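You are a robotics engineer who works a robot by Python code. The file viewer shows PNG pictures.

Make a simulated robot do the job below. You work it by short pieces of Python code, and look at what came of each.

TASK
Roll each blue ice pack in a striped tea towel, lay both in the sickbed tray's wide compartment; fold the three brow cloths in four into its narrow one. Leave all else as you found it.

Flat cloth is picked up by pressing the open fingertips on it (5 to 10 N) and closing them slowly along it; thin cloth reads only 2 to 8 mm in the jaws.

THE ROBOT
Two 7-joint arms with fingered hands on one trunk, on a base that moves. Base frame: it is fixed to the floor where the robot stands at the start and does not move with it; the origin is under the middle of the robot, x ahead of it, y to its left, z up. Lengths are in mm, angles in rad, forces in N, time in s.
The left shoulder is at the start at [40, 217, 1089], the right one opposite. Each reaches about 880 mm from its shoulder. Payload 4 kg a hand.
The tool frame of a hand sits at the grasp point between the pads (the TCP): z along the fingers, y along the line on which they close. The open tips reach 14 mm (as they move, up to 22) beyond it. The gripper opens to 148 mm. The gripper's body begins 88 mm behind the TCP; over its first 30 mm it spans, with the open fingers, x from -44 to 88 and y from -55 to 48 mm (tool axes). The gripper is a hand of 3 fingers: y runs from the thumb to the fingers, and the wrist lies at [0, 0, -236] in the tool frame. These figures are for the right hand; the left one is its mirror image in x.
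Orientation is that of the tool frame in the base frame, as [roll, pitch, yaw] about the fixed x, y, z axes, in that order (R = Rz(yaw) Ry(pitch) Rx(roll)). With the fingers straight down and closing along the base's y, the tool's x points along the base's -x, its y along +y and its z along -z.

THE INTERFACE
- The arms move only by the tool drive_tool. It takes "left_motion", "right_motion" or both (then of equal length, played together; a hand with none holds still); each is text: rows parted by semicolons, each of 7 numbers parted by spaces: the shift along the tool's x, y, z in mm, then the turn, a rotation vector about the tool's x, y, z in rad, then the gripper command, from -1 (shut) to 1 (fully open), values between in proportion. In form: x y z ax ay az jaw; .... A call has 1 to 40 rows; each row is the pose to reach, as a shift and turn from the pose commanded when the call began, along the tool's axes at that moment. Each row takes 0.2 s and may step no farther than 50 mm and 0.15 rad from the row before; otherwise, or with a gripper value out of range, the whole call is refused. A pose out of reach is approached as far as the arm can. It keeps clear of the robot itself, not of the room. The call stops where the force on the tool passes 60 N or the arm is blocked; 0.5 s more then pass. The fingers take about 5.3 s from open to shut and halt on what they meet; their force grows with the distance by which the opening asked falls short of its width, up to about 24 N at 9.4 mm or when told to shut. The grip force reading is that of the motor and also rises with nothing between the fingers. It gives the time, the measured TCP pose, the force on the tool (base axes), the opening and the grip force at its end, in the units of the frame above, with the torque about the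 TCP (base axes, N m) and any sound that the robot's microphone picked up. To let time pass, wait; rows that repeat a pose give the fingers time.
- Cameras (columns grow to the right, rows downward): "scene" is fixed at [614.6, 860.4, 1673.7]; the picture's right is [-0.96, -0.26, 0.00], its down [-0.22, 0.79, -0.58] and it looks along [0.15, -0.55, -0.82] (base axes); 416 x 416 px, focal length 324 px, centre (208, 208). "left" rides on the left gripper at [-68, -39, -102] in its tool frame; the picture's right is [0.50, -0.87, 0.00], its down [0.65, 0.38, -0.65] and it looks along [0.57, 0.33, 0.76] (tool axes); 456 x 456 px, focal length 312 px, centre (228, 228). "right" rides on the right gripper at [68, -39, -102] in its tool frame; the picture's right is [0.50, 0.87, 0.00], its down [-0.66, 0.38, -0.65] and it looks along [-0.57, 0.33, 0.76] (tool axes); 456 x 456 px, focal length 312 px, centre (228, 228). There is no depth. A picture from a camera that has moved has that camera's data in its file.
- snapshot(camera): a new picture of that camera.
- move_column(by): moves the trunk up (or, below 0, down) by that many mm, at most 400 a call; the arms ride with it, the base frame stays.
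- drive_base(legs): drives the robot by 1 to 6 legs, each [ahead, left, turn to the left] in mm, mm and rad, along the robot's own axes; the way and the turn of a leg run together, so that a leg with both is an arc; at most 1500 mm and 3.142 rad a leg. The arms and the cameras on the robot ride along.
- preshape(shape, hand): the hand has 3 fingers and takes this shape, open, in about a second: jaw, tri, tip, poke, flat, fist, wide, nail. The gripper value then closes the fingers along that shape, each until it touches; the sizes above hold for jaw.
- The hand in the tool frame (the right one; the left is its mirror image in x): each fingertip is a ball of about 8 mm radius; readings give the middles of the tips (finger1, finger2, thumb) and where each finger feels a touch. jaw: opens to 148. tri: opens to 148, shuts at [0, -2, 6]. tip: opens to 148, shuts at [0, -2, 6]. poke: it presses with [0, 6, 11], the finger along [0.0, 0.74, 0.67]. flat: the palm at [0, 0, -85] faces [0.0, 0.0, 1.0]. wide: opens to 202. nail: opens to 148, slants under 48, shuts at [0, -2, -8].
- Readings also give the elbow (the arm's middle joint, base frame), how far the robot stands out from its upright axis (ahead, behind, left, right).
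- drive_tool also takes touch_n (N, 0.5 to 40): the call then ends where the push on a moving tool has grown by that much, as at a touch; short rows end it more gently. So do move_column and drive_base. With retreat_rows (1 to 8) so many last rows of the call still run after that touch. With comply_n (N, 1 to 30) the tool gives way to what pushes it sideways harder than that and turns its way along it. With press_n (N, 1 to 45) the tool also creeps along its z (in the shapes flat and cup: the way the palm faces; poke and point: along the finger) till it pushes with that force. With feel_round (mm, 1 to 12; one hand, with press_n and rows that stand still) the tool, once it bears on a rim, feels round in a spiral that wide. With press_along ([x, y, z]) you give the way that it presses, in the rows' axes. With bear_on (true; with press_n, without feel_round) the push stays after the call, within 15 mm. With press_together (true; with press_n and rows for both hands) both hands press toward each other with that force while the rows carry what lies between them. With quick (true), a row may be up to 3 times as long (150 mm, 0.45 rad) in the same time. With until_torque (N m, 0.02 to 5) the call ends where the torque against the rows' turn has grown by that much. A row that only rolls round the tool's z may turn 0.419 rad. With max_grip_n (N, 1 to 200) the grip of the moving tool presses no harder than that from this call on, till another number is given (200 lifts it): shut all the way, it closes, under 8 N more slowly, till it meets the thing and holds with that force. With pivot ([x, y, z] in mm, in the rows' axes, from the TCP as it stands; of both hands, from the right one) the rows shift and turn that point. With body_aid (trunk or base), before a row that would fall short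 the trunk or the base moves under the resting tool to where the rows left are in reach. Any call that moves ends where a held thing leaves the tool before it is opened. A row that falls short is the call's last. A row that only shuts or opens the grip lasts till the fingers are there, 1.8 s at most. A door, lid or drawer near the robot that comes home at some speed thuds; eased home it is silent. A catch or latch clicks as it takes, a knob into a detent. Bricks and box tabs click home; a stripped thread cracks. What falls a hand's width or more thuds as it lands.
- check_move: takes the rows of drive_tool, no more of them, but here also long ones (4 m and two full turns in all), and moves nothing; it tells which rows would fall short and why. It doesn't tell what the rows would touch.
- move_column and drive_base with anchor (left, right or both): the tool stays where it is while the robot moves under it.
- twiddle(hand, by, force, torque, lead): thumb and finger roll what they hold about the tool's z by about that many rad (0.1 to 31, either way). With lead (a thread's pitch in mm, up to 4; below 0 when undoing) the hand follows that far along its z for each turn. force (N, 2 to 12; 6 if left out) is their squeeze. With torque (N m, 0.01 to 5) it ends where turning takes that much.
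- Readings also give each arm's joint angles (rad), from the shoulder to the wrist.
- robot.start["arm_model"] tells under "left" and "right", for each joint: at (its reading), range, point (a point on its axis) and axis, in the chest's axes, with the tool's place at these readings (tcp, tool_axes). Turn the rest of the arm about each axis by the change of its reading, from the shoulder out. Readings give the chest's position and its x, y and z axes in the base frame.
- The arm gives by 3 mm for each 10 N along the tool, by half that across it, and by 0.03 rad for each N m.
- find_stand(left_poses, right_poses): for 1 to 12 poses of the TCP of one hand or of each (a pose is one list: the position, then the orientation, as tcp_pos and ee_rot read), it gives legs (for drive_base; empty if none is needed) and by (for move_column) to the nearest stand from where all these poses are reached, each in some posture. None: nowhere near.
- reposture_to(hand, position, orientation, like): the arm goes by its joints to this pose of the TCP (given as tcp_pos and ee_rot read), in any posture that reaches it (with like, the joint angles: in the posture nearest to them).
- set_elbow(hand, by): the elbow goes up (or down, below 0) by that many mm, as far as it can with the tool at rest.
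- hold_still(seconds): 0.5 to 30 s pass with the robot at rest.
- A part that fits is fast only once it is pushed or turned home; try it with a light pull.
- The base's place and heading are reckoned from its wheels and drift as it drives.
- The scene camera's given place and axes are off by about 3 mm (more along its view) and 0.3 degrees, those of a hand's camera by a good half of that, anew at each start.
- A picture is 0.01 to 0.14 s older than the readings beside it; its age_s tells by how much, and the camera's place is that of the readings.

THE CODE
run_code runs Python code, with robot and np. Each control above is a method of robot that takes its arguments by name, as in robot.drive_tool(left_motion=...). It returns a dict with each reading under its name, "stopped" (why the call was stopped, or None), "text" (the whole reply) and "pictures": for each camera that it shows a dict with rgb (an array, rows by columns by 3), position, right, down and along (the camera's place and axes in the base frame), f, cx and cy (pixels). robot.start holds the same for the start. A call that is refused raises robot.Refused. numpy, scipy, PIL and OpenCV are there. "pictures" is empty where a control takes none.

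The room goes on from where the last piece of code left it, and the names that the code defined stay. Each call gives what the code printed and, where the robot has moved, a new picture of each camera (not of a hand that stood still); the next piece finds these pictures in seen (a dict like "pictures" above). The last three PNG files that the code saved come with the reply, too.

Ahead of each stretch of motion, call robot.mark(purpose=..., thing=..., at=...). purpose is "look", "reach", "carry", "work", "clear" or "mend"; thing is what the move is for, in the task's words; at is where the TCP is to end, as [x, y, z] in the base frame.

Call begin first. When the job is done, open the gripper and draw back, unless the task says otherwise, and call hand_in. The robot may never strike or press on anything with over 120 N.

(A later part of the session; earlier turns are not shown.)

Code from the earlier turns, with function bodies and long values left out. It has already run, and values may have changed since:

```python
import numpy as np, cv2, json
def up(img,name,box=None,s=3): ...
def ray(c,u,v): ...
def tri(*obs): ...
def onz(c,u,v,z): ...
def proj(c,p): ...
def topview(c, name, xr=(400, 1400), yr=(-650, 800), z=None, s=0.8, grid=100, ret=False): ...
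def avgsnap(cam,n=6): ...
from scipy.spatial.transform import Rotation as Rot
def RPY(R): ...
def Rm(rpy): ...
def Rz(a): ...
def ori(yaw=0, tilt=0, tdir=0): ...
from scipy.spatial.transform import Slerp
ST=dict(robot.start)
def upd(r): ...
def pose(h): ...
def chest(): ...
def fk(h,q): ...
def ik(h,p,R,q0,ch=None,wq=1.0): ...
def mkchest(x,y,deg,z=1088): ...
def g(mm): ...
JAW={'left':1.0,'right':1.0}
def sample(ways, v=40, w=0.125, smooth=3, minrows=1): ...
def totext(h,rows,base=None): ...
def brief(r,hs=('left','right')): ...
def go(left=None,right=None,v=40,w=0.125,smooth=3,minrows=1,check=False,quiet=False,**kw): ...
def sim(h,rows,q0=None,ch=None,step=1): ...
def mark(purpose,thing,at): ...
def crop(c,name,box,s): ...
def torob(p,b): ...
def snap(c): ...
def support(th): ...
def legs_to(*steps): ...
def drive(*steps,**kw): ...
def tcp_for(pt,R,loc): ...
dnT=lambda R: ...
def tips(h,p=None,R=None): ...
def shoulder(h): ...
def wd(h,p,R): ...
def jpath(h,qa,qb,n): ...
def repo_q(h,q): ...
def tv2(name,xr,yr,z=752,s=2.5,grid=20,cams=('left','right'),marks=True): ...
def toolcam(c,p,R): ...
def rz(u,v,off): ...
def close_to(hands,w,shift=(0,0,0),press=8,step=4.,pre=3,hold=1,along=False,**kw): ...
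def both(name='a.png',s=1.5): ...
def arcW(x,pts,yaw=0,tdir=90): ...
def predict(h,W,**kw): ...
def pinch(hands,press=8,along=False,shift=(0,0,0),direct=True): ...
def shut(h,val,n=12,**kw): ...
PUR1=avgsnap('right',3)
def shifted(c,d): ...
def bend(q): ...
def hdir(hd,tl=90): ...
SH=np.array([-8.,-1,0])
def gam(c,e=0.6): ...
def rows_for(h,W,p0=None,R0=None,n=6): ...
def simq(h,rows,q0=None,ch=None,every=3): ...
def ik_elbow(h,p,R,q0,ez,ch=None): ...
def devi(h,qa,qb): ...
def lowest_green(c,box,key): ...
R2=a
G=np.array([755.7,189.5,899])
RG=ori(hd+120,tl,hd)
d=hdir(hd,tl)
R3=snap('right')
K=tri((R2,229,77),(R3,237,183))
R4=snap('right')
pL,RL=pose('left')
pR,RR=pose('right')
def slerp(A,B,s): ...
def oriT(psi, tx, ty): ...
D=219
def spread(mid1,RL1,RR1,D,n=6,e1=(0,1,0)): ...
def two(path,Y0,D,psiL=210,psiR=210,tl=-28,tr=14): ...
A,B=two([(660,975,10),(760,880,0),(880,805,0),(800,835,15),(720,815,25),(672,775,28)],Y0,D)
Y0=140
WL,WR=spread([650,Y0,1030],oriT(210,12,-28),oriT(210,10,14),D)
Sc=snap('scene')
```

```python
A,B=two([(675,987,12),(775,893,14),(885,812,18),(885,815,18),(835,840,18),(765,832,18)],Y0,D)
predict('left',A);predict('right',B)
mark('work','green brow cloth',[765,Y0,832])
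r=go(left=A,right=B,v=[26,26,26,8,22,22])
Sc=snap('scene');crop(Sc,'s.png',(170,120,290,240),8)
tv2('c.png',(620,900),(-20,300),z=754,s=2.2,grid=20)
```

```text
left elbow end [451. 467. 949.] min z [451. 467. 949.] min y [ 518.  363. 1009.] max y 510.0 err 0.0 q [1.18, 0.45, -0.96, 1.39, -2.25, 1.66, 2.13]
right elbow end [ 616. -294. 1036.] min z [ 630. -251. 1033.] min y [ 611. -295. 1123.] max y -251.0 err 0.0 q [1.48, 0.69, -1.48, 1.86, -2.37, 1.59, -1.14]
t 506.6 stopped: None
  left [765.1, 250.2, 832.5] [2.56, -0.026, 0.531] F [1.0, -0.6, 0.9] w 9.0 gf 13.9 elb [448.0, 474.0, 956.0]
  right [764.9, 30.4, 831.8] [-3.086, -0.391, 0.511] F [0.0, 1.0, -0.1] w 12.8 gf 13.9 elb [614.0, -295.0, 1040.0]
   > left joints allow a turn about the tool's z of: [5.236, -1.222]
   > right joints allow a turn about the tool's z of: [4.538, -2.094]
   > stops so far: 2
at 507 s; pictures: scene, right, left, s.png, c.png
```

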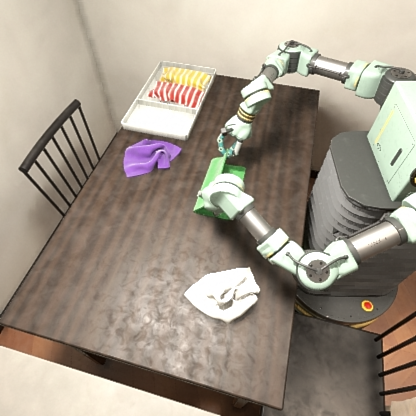

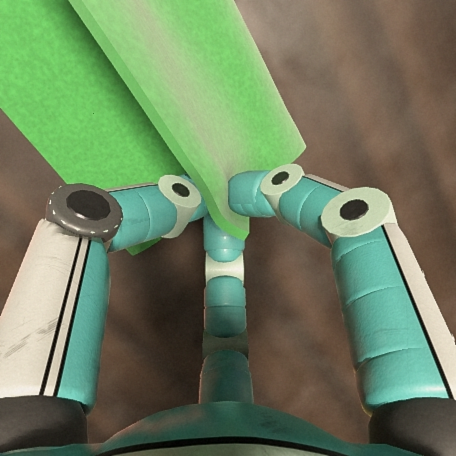

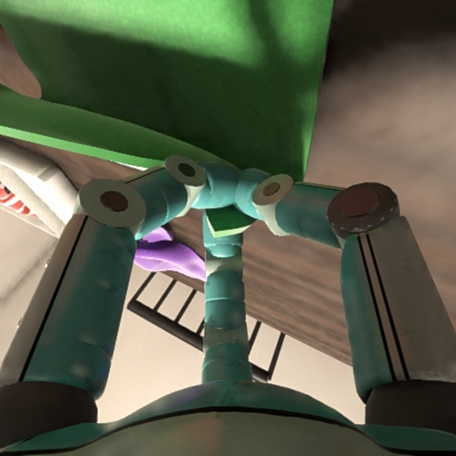

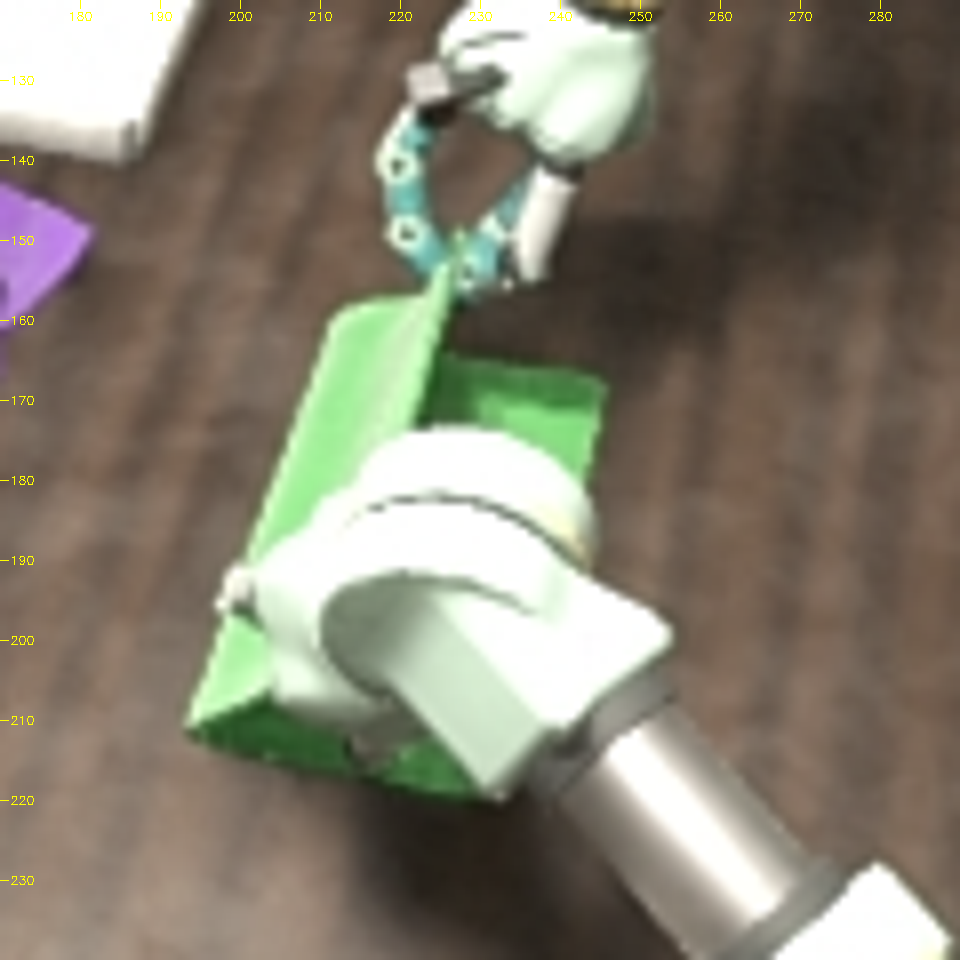

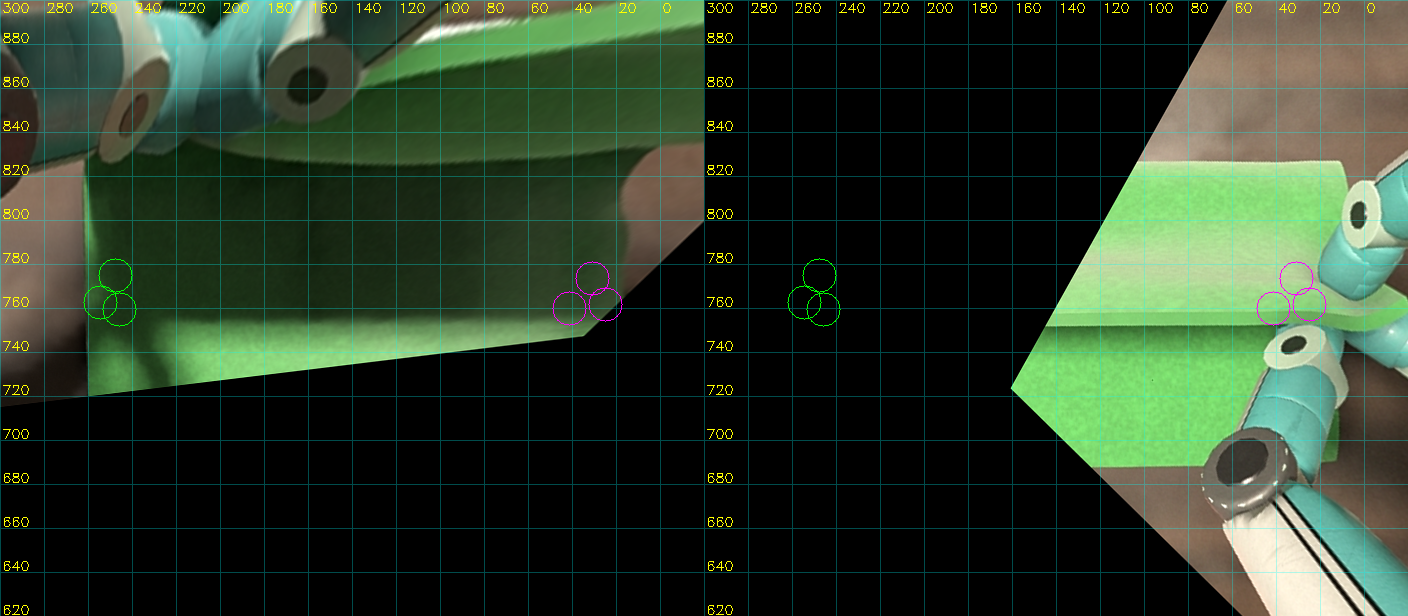

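```python
Y0=138.5
A,B=two([(728,803,20),(709,774,20)],Y0,D,tl=-20,tr=12)
predict('left',A);predict('right',B)
mark('work','green brow cloth',[709,Y0,774])
r=go(left=A,right=B,v=[18,12])
Sc=snap('scene');crop(Sc,'s.png',(170,120,290,240),8)
tv2('c.png',(620,900),(-20,300),z=756,s=2.2,grid=20)
```

```text
left elbow end [415. 494. 921.] min z [415. 494. 921.] min y [447. 475. 953.] max y 494.0 err 0.0 q [1.08, 0.55, -1.07, 1.72, -2.42, 1.6, 2.38]
right elbow end [ 612. -298. 1004.] min z [ 612. -298. 1004.] min y [ 612. -298. 1004.] max y -294.0 err 0.0 q [1.39, 0.7, -1.57, 2.07, -2.6, 1.61, -0.92]
t 508.6 stopped: None
  left [709.5, 248.0, 773.8] [2.663, -0.124, 0.548] F [0.5, -1.3, 1.0] w 9.0 gf 14.4 elb [414.0, 496.0, 923.0]
  right [708.8, 28.8, 774.3] [-3.129, -0.408, 0.518] F [-0.9, 1.6, 0.5] w 12.8 gf 13.7 elb [608.0, -300.0, 1008.0]
   > left joints allow a turn about the tool's z of: [5.76, -0.873]
   > right joints allow a turn about the tool's z of: [4.189, -2.793]
   > stops so far: 2
at 509 s; pictures: scene, right, left, s.png, c.png
```

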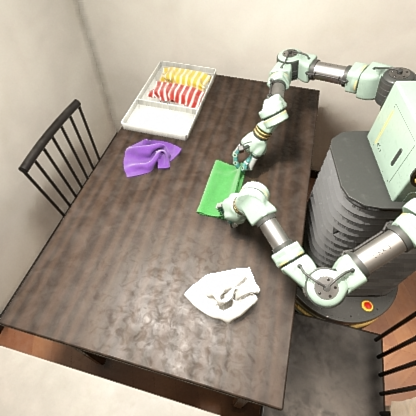

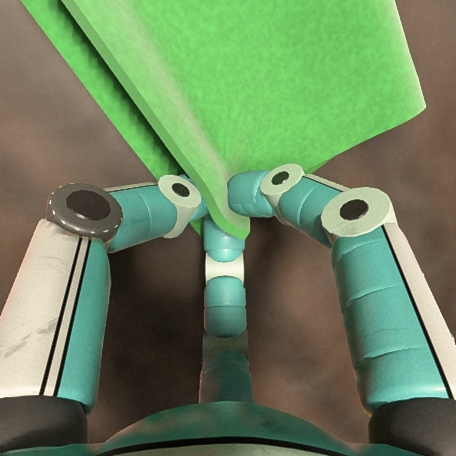

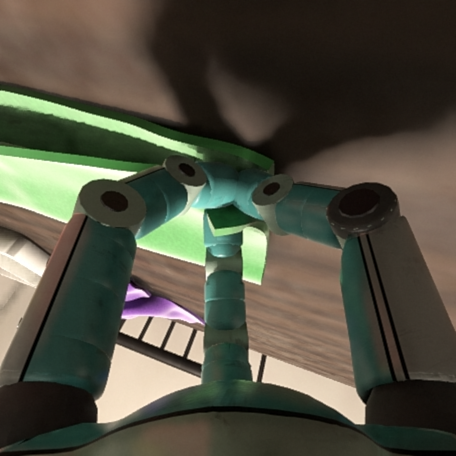

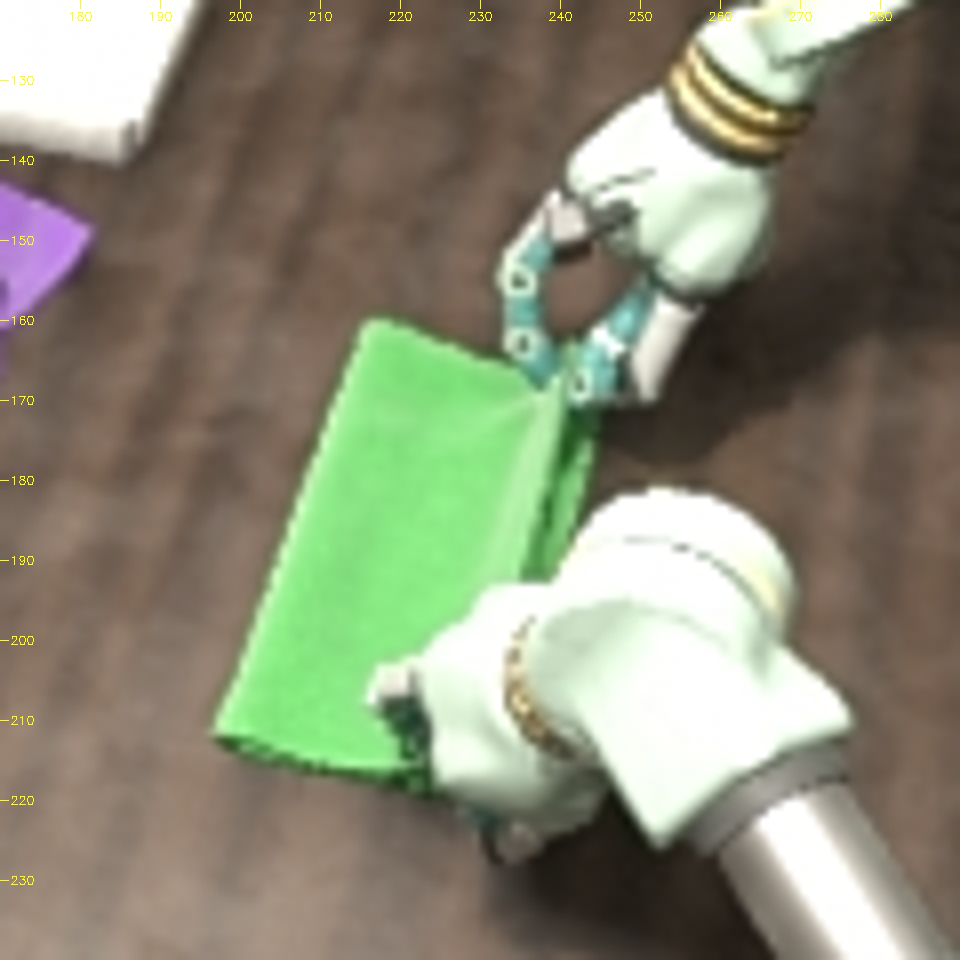

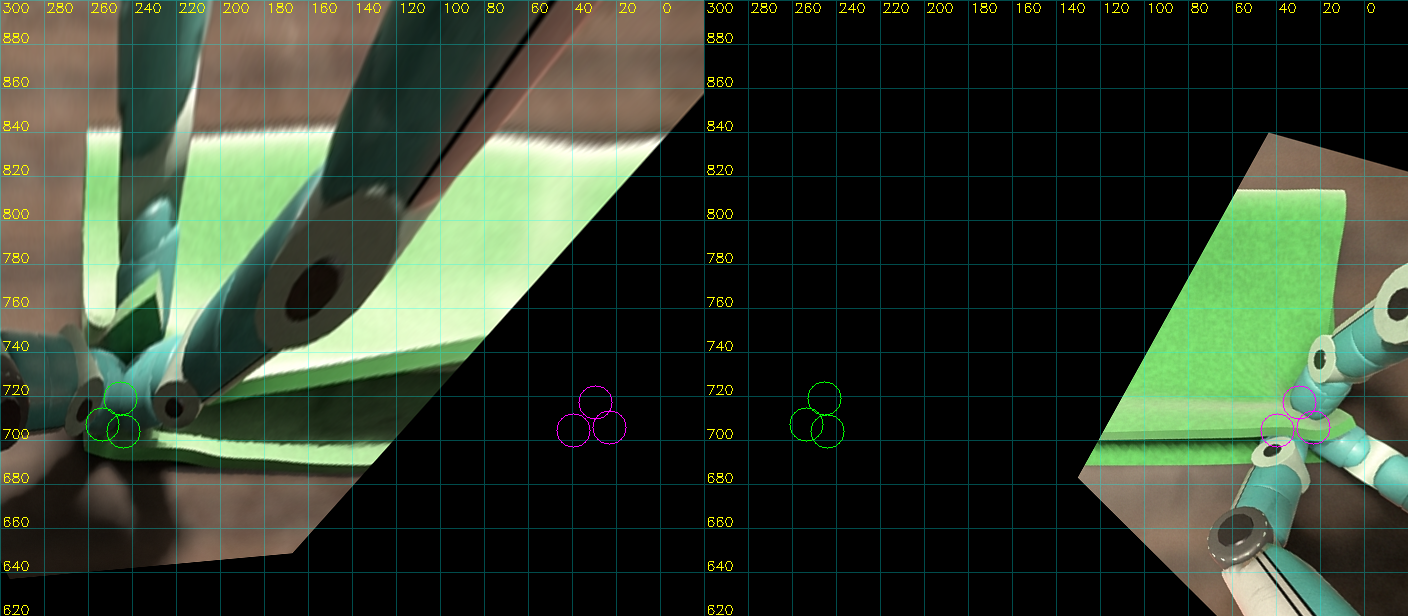

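```python
def release2(dx=(-1,0,0),w=32):
    pL,RL=pose('left');pR,RR=pose('right');dx=np.array(dx,float);out={}
    for h,(p,R) in (('left',(pL,RL)),('right',(pR,RR))):
        out[h]=[(p+[0,0,1],R,g(20)),(p+[0,0,3],R,g(w)),(p+[0,0,4],R,g(w))]
    r=upd(robot.drive_tool(**{h+'_motion':totext(h,out[h]) for h in out}));JAW['left']=JAW['right']=g(w);brief(r,['left','right'])
    return r
mark('clear','green brow cloth',[670,Y0,840])
r=release2()
pL,RL=pose('left');pR,RR=pose('right')
r=go(left=[(pL+[-24,2,8],RL,g(36)),(pL+[-36,12,55],RL,g(50))],right=[(pR+[-24,-2,8],RR,g(36)),(pR+[-26,-12,55],RR,g(50))],v=[12,22],smooth=2)
Sc=snap('scene');crop(Sc,'s.png',(170,120,290,240),8)
tv2('c.png',(620,900),(-20,300),z=757,s=2.2,grid=20)
```

```text
t 510.8 stopped: None
  left [709.6, 247.3, 777.1] [2.663, -0.124, 0.55] F [0.6, 0.9, 0.6] w 28.4 gf 1.1 elb [415.0, 496.0, 925.0]
  right [708.9, 27.6, 777.9] [-3.129, -0.408, 0.52] F [-0.8, 0.1, -0.2] w 32.3 gf 0.1 elb [608.0, -301.0, 1010.0]
   > left joints allow a turn about the tool's z of: [5.76, -0.873]
   > right joints allow a turn about the tool's z of: [4.189, -2.793]
   > stops so far: 2
t 512.7 stopped: None
  left [673.8, 258.9, 832.0] [2.663, -0.124, 0.55] F [0.3, 0.9, -0.1] w 49.9 gf 0.1 elb [402.0, 522.0, 953.1]
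  right [683.3, 15.8, 833.3] [-3.129, -0.408, 0.52] F [-0.4, -0.2, -0.4] w 48.2 gf 0.1 elb [606.0, -313.0, 1045.0]
   > left joints allow a turn about the tool's z of: [5.76, -0.873]
   > right joints allow a turn about the tool's z of: [4.189, -2.793]
   > stops so far: 2
at 513 s; pictures: scene, right, left, s.png, c.png
```

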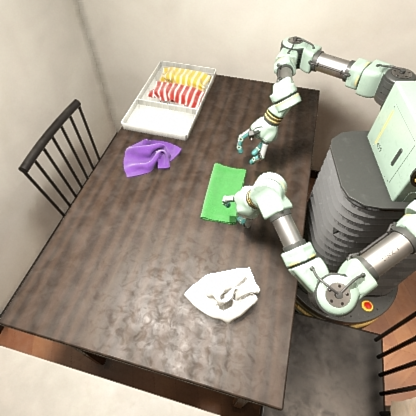

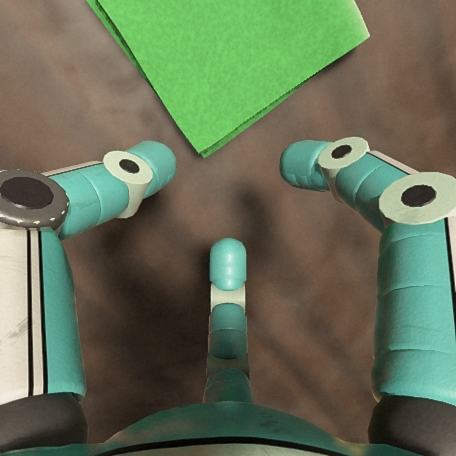

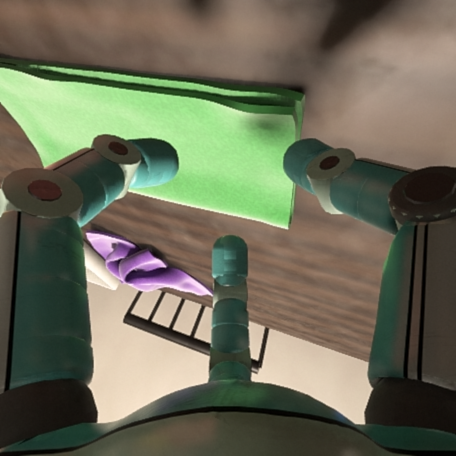

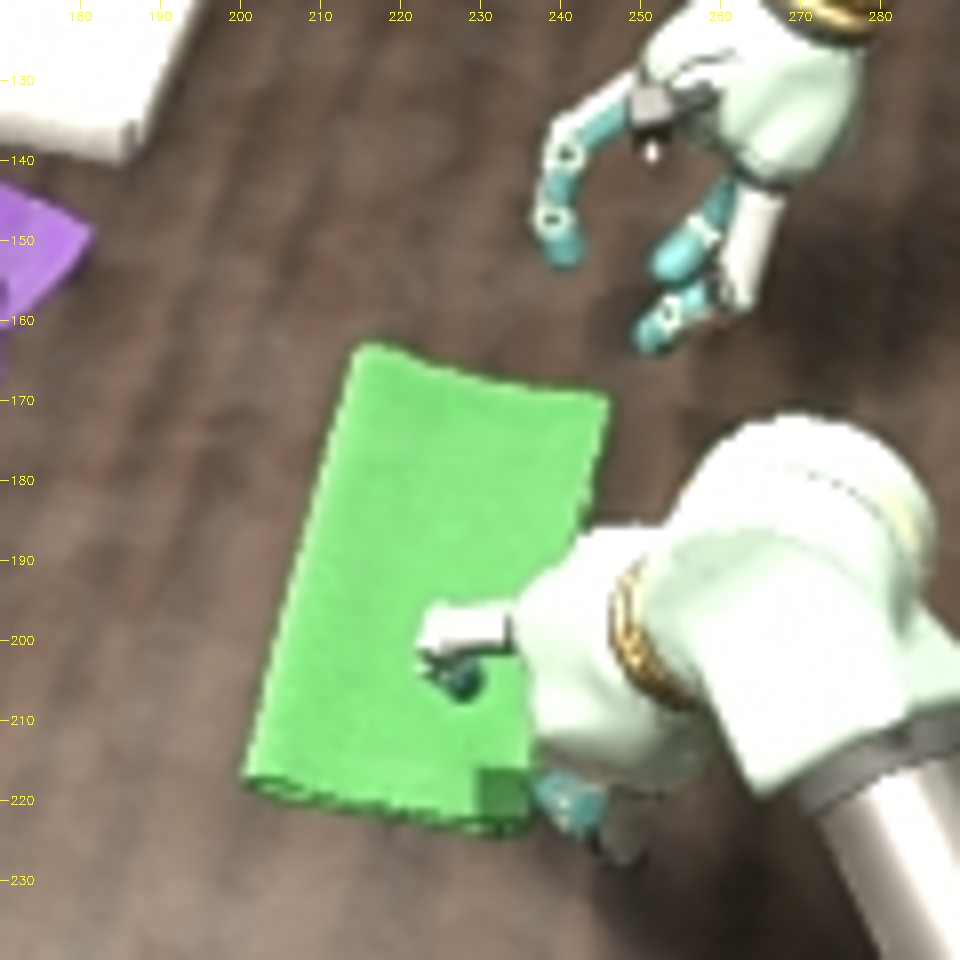

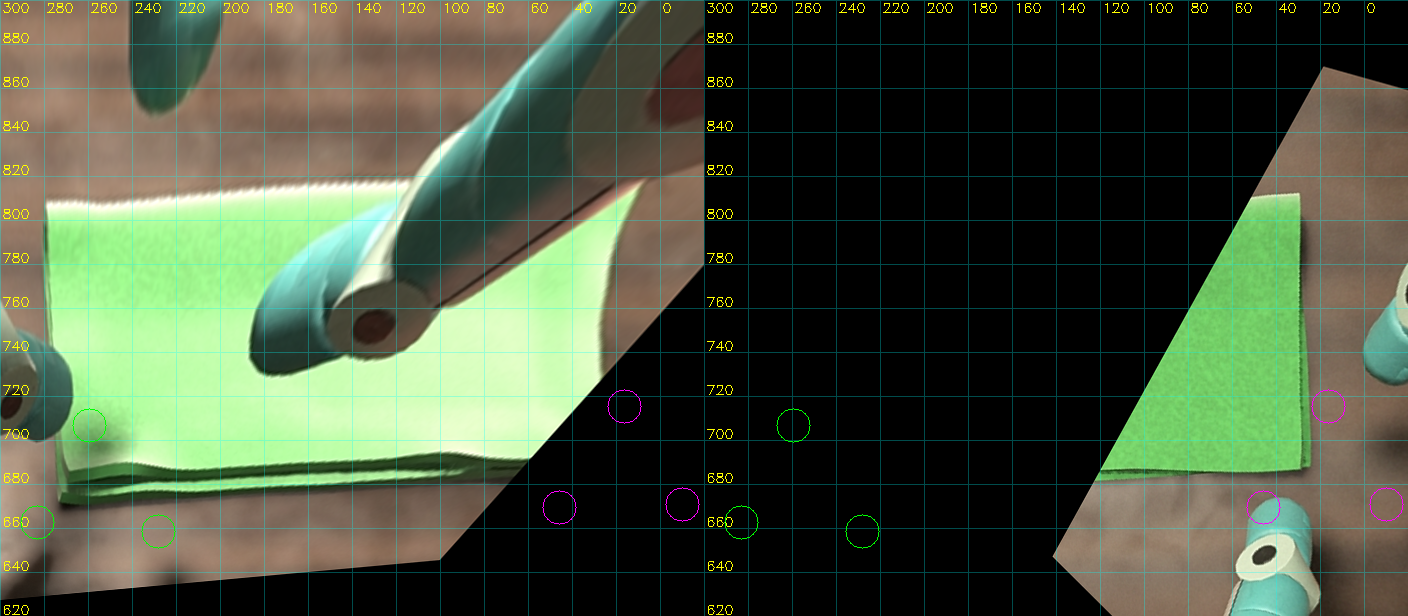

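```python
RB=ori(175,16,18)
WR=[([760,-10,860],ori(200,18,18),g(56)),([860,-15,860],ori(185,17,18),g(60)),([942,-6,838],RB,g(62))]
WL=[([665,245,880],ori(160,32,-40),g(54)),([655,215,925],ori(90,50,-45),g(54)),([650,185,945],ori(15,72,-45),g(54))]
predict('right',WR);predict('left',WL)
mark('reach','purple brow cloth',[942,-6,838])
r=go(left=WL,right=WR,v=40,w=0.145)
R1=snap('right');crop(gam(R1,.8),'r.png',(60,0,400,300),3)
Sc=avgsnap('scene',3);crop(Sc,'s.png',(110,90,230,190),8)
```

```text
right elbow end [ 641. -171. 1052.] min z [ 609. -312. 1046.] min y [ 609. -312. 1046.] max y -171.0 err 0.0 q [1.54, 0.35, -1.45, 0.76, -2.25, 1.63, -1.31]
left elbow end [ 341.  578. 1005.] min z [403. 521. 954.] min y [403. 521. 954.] max y 578.0 err 0.0 q [1.33, 0.91, -1.42, 2.27, -2.55, 0.57, 0.06]
t 518.6 stopped: None
  left [650.2, 185.5, 944.5] [-1.925, 0.496, -2.529] F [0.7, 2.5, 0.6] w 53.9 gf 0.2 elb [340.0, 580.0, 1004.0]
  right [942.6, -4.5, 838.6] [-3.037, -0.258, -0.094] F [-1.0, -0.7, -0.2] w 60.1 gf 0.1 elb [640.0, -174.0, 1058.0]
   > left joints allow a turn about the tool's z of: [3.491, -4.363]
   > right joints allow a turn about the tool's z of: [4.538, -1.745]
   > stops so far: 2
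at 519 s; pictures: scene, right, left, r.png, s.png
```

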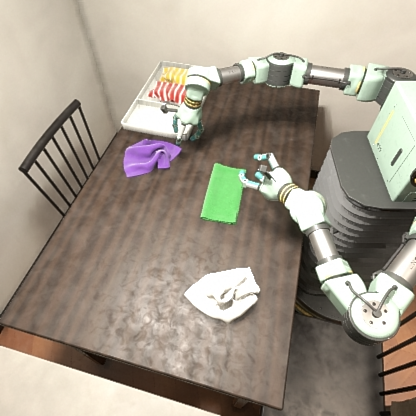

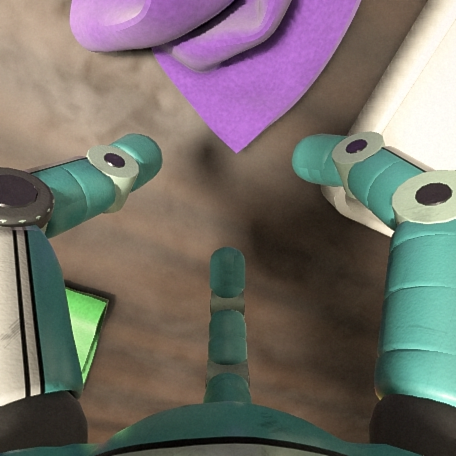

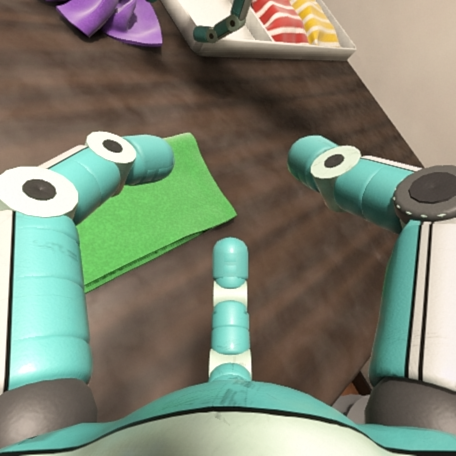

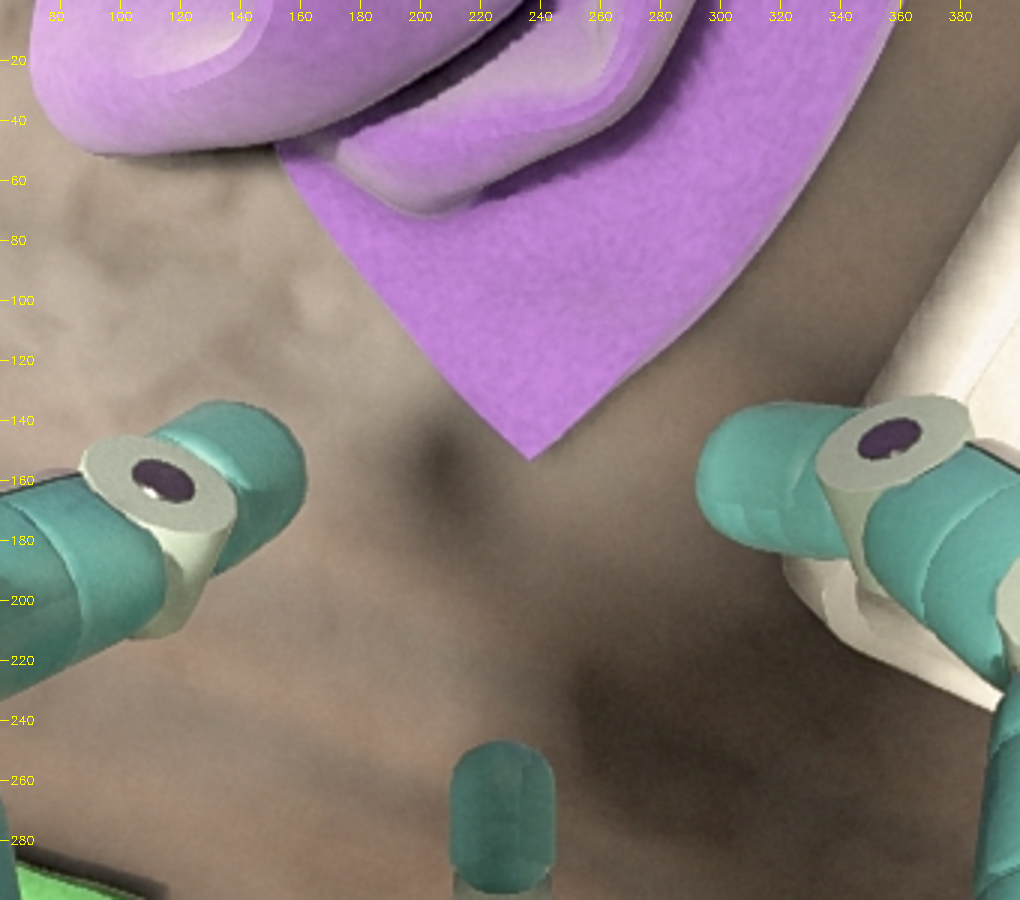

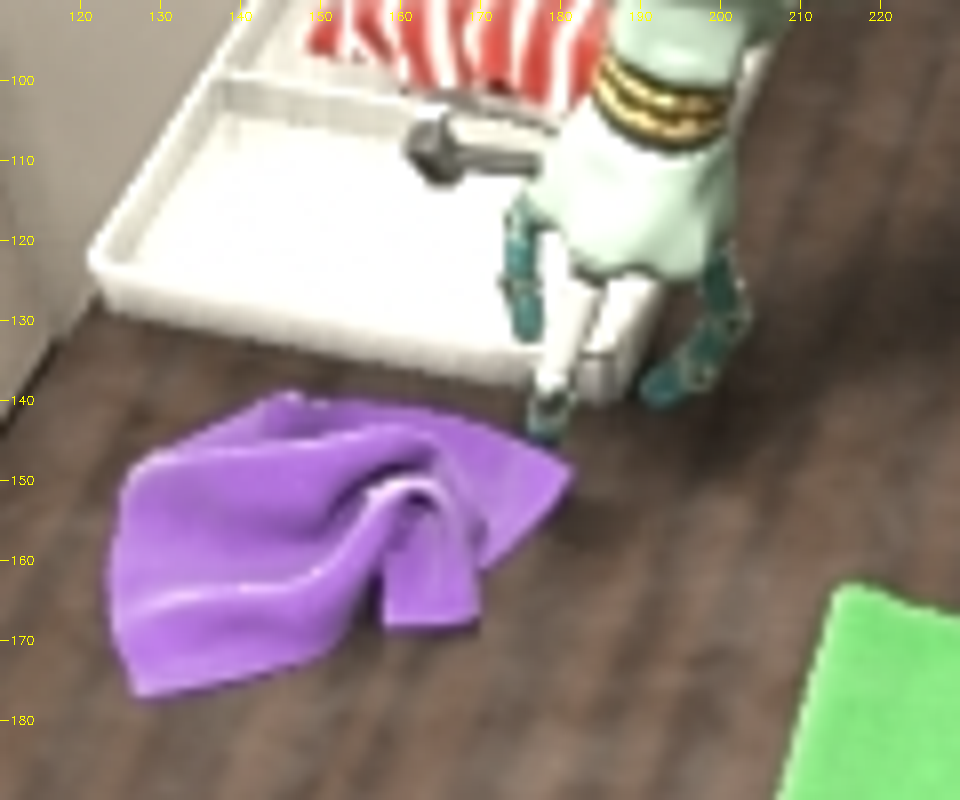

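```python
L1=snap('left');crop(gam(L1,.7),'l.png',(50,0,190,70),7)
Ss=shifted(Sc,SH)
print(tri((R1,236.5,153),(L1,162,46)),tri((R1,236.5,153),(Ss,181.7,148.7)),tri((R1,236.5,153),(PUR1,366.5,70.5)))
topview(R1,'c.png',xr=(920,1040),yr=(-70,90),z=756,s=5,grid=20)
```

```text
(array([952.3, -10.5, 771.1]), [2.3, 2.3]) (array([952.4,  -9.8, 760.3]), [0.6, 0.6]) (array([957.7,  -5.7, 783.9]), [2.3, 2.3])
at 519 s; pictures: l.png, c.png
```

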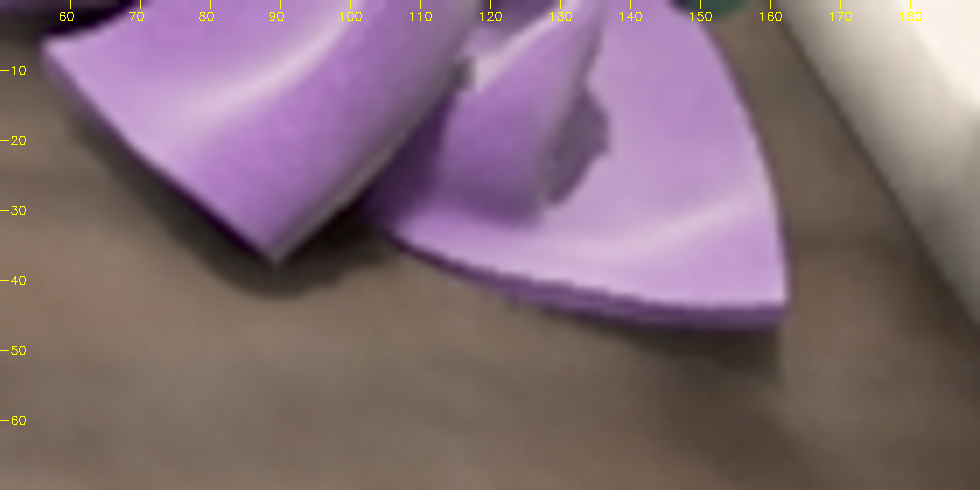

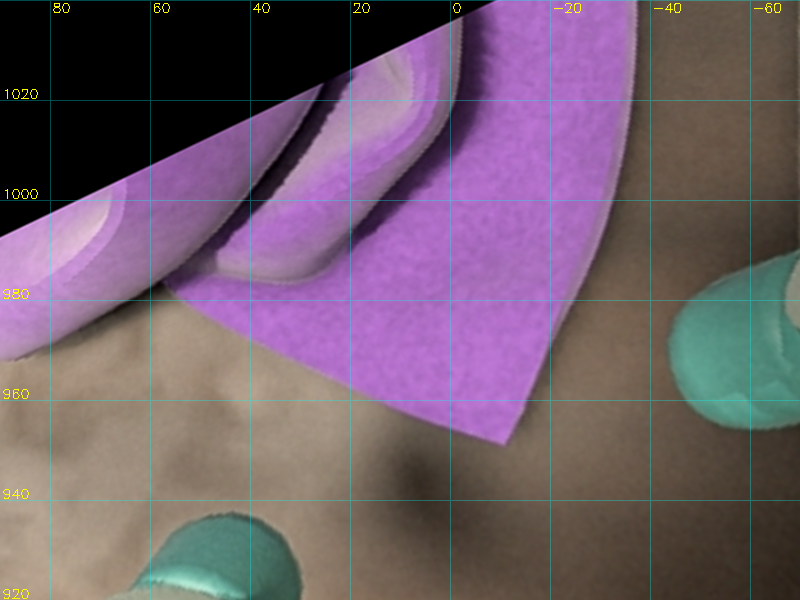

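```python
B=np.array([952.,-10,0]);dg=hdir(22);RB=ori(172,30,22)
W=[(B-3*dg+[0,0,796],RB,g(44)),(B-3*dg+[0,0,779],RB,g(44)),(B+21*dg+[0,0,779],RB,g(44))]
predict('right',W)
mark('reach','purple brow cloth',W[-1][0])
r=go(right=W,v=[22,9,7],smooth=2)
print(tips('right'))
R2=snap('right');crop(gam(R2,.8),'r.png',(60,40,400,340),3)
L2=snap('left');crop(gam(L2,.7),'l.png',(80,0,240,90),6)
```

```text
right elbow end [ 633. -206.  993.] min z [ 631. -216.  993.] min y [ 630. -229.  999.] max y -177.0 err 0.0 q [1.36, 0.44, -1.35, 0.93, -2.34, 1.25, -1.02]
t 521.0 stopped: None
  right [970.7, -3.6, 778.9] [-2.857, -0.445, -0.209] F [-1.5, -0.7, 0.2] w 44.4 gf 0.0 elb [630.0, -212.0, 994.0]
   > right joints allow a turn about the tool's z of: [4.189, -2.094]
   > stops so far: 2
[[993.8 -22.  782. ]
 [949.9 -11.8 759.4]
 [976.4  26.8 781.2]]
at 521 s; pictures: scene, right, r.png, l.png
```

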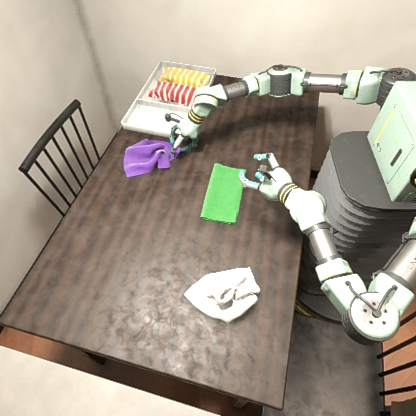

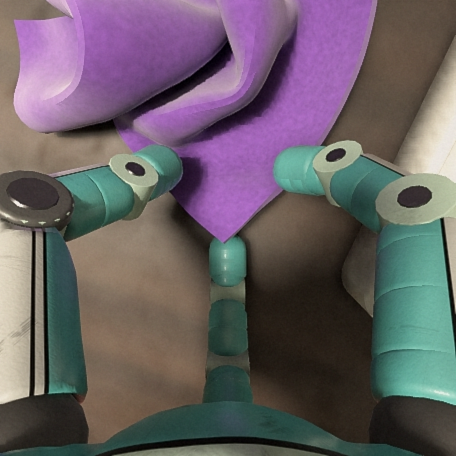

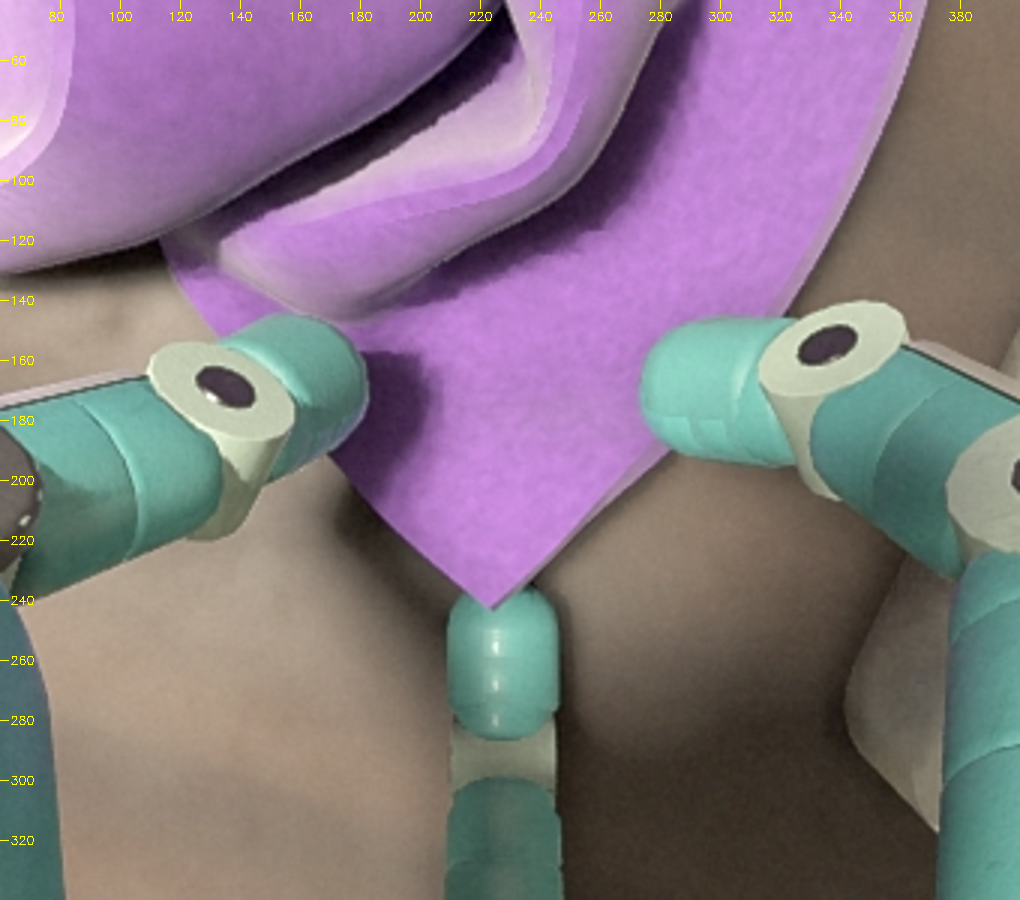

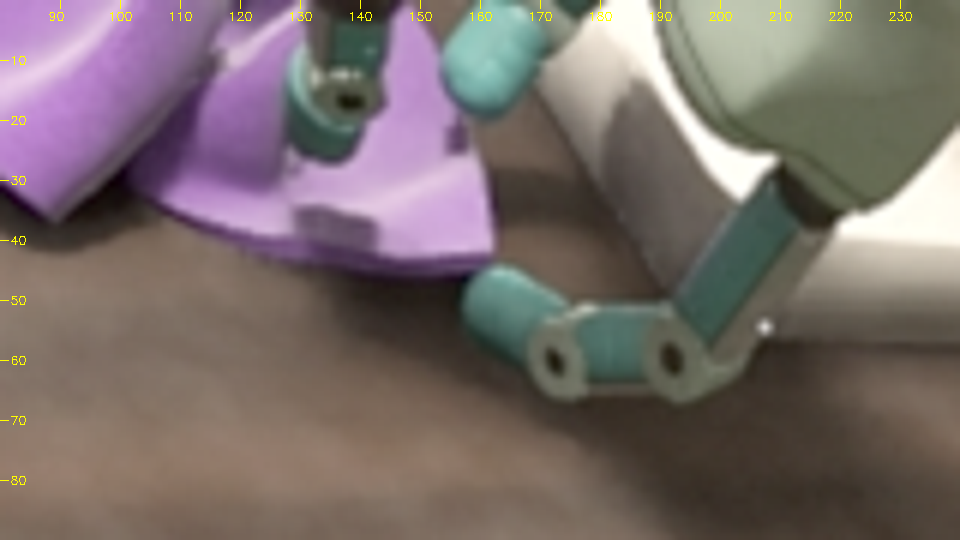

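```python
r=go(right=[(B+32*dg+[0,0,778.5],RB,g(44))],v=5.5,smooth=1)
R2=snap('right');crop(gam(R2,.8),'r.png',(110,90,350,310),4)
L2=snap('left');crop(gam(L2,.7),'l.png',(80,0,240,90),6)
```

```text
t 522.0 stopped: None
  right [982.2, 1.8, 778.1] [-2.866, -0.447, -0.206] F [-1.2, -0.9, 0.5] w 44.4 gf 0.0 elb [633.0, -193.0, 996.0]
   > right joints allow a turn about the tool's z of: [4.363, -2.094]
   > stops so far: 2
at 522 s; pictures: scene, right, r.png, l.png
```

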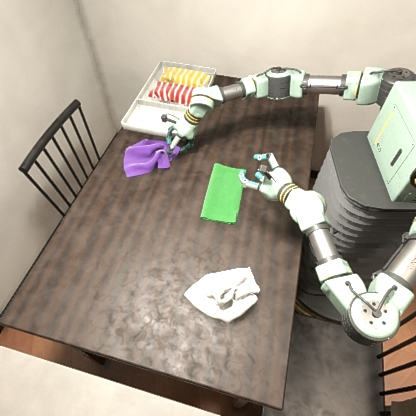

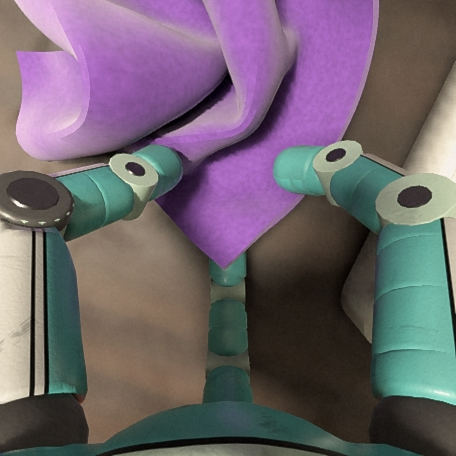

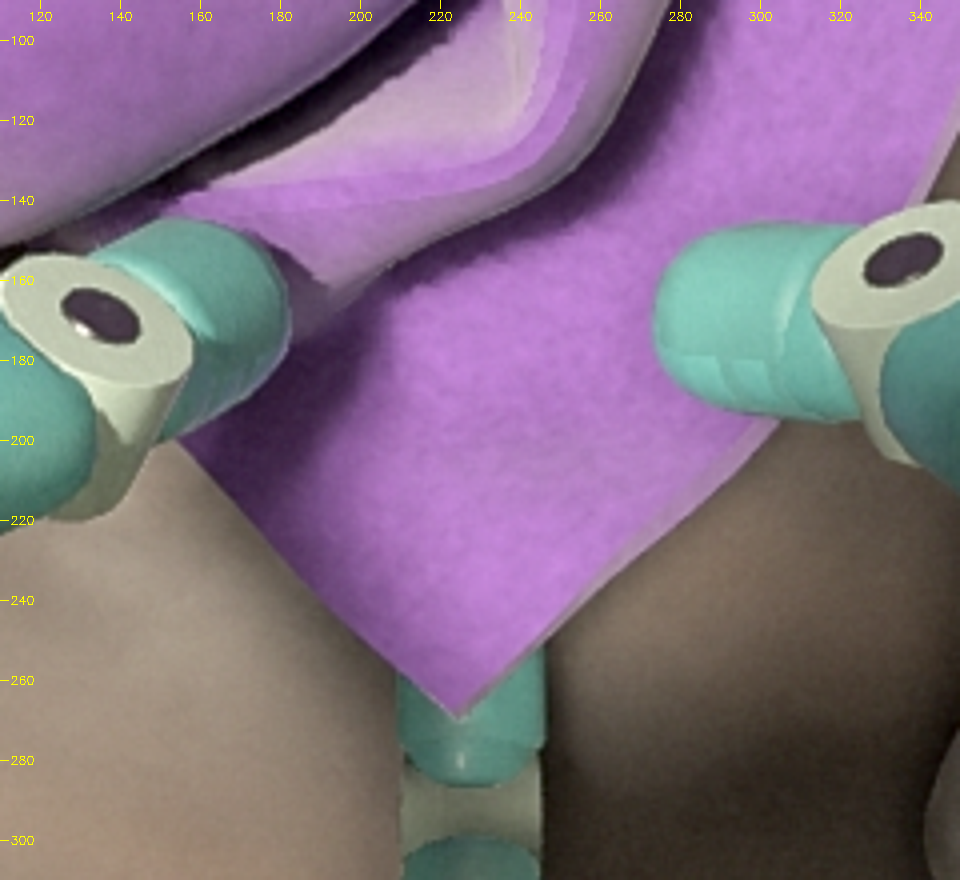

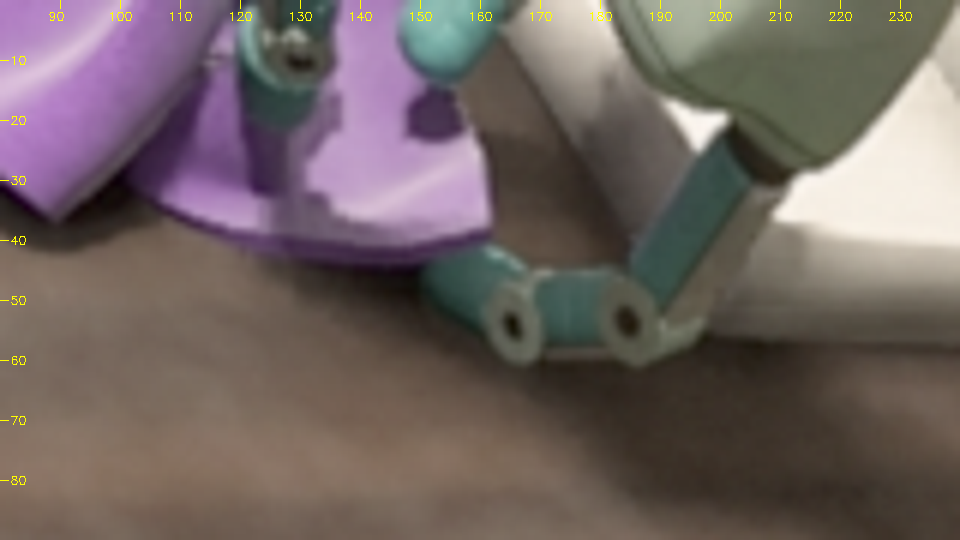

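```python
r=close_to(['right'],0,shift=-7*dg+[0,0,-1],press=0,step=6,pre=0,hold=3,max_grip_n=14)
print(ST['right_fingertips'])
R2=snap('right');crop(gam(R2,.8),'r.png',(110,90,350,310),4)
```

```text
t 525.7 stopped: None
  right [975.6, -0.9, 777.1] [-2.866, -0.447, -0.206] F [-0.6, -0.6, 0.5] w 12.5 gf 13.8 elb [632.0, -203.0, 994.0]
   > right joints allow a turn about the tool's z of: [4.189, -2.094]
   > stops so far: 2
[[8.1, 2.2, 2.6], [-9.0, 3.7, 2.5], [-0.4, -9.4, 4.2]]
at 526 s; pictures: scene, right, r.png
```

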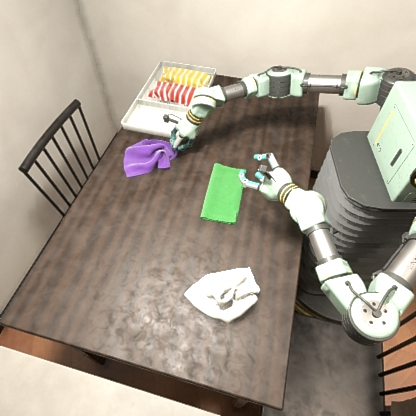

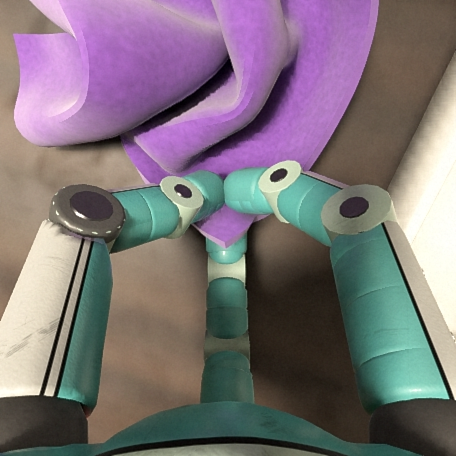

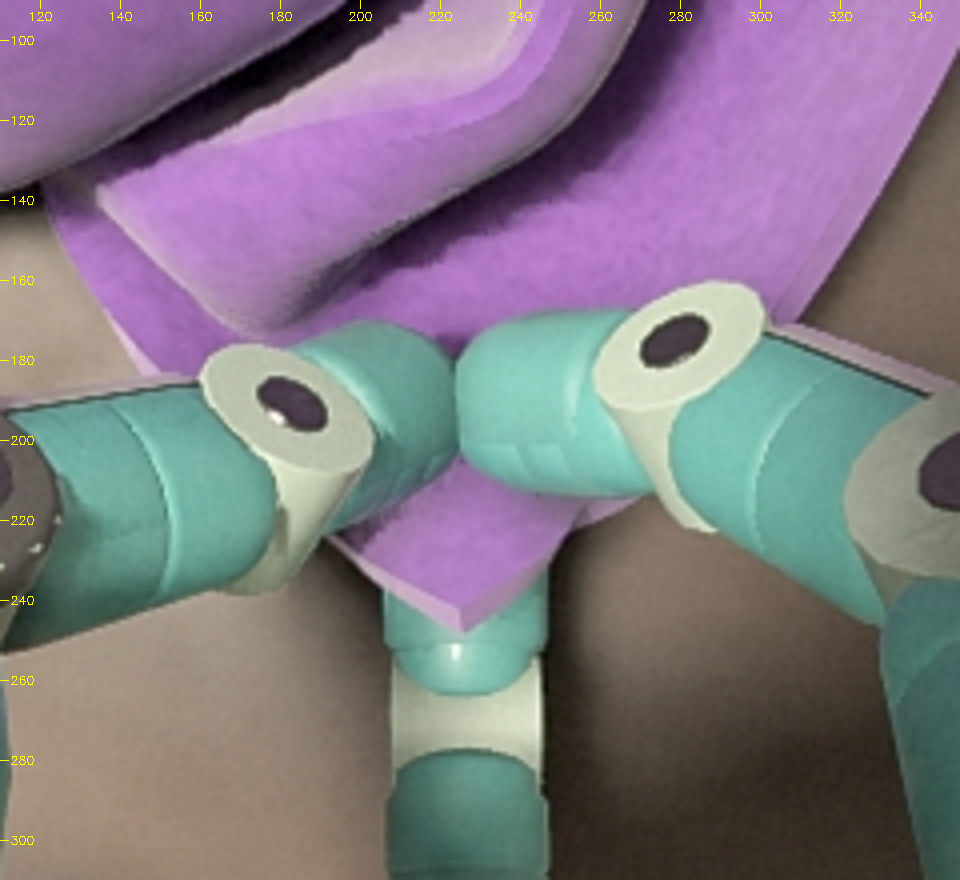

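```python
W=[([975,12,880],RB,-1),([945,30,1030],ori(175,28,20),-1),([810,40,1130],ori(185,20,35),-1)]
predict('right',W)
mark('carry','purple brow cloth',[790,-110,1130])
r=go(right=W,v=[24,34,36])
if not r['stopped']:
    r=drive((np.radians(0),))
    L1=snap('left');crop(gam(L1,.7),'l.png',(0,0,456,456),2)
    Sc=snap('scene');crop(Sc,'s.png',(180,30,300,150),8)
```

```text
right elbow end [ 599. -209. 1224.] min z [ 635. -199.  998.] min y [ 599. -209. 1224.] max y -178.0 err 0.0 q [2.06, 0.43, -1.48, 1.16, -2.12, 2.09, -1.35]
t 529.3 stopped: None
  right [807.8, 38.8, 1129.4] [-2.962, -0.304, 0.063] F [0.0, -0.4, -0.3] w 11.9 gf 13.9 elb [596.0, -215.9, 1226.0]
   > right joints allow a turn about the tool's z of: [4.712, -1.745]
   > stops so far: 2
  at 181.5 41.2 0.0 clear of table 52
t 530.7 stopped: None
  left [671.2, 71.0, 944.5] [-1.925, 0.494, -2.768] F [1.4, 1.7, 0.8] w 53.9 gf 0.0 elb [464.0, 527.0, 1004.0]
  right [789.6, -108.7, 1129.4] [-2.962, -0.304, -0.176] F [-0.3, -0.2, -0.5] w 11.7 gf 14.2 elb [523.0, -306.0, 1226.0]
   > stops so far: 2
[185.1, 38.6, 0.0] [187.6, 41.8, 1060.4]
at 531 s; pictures: scene, right, left, l.png, s.png
```

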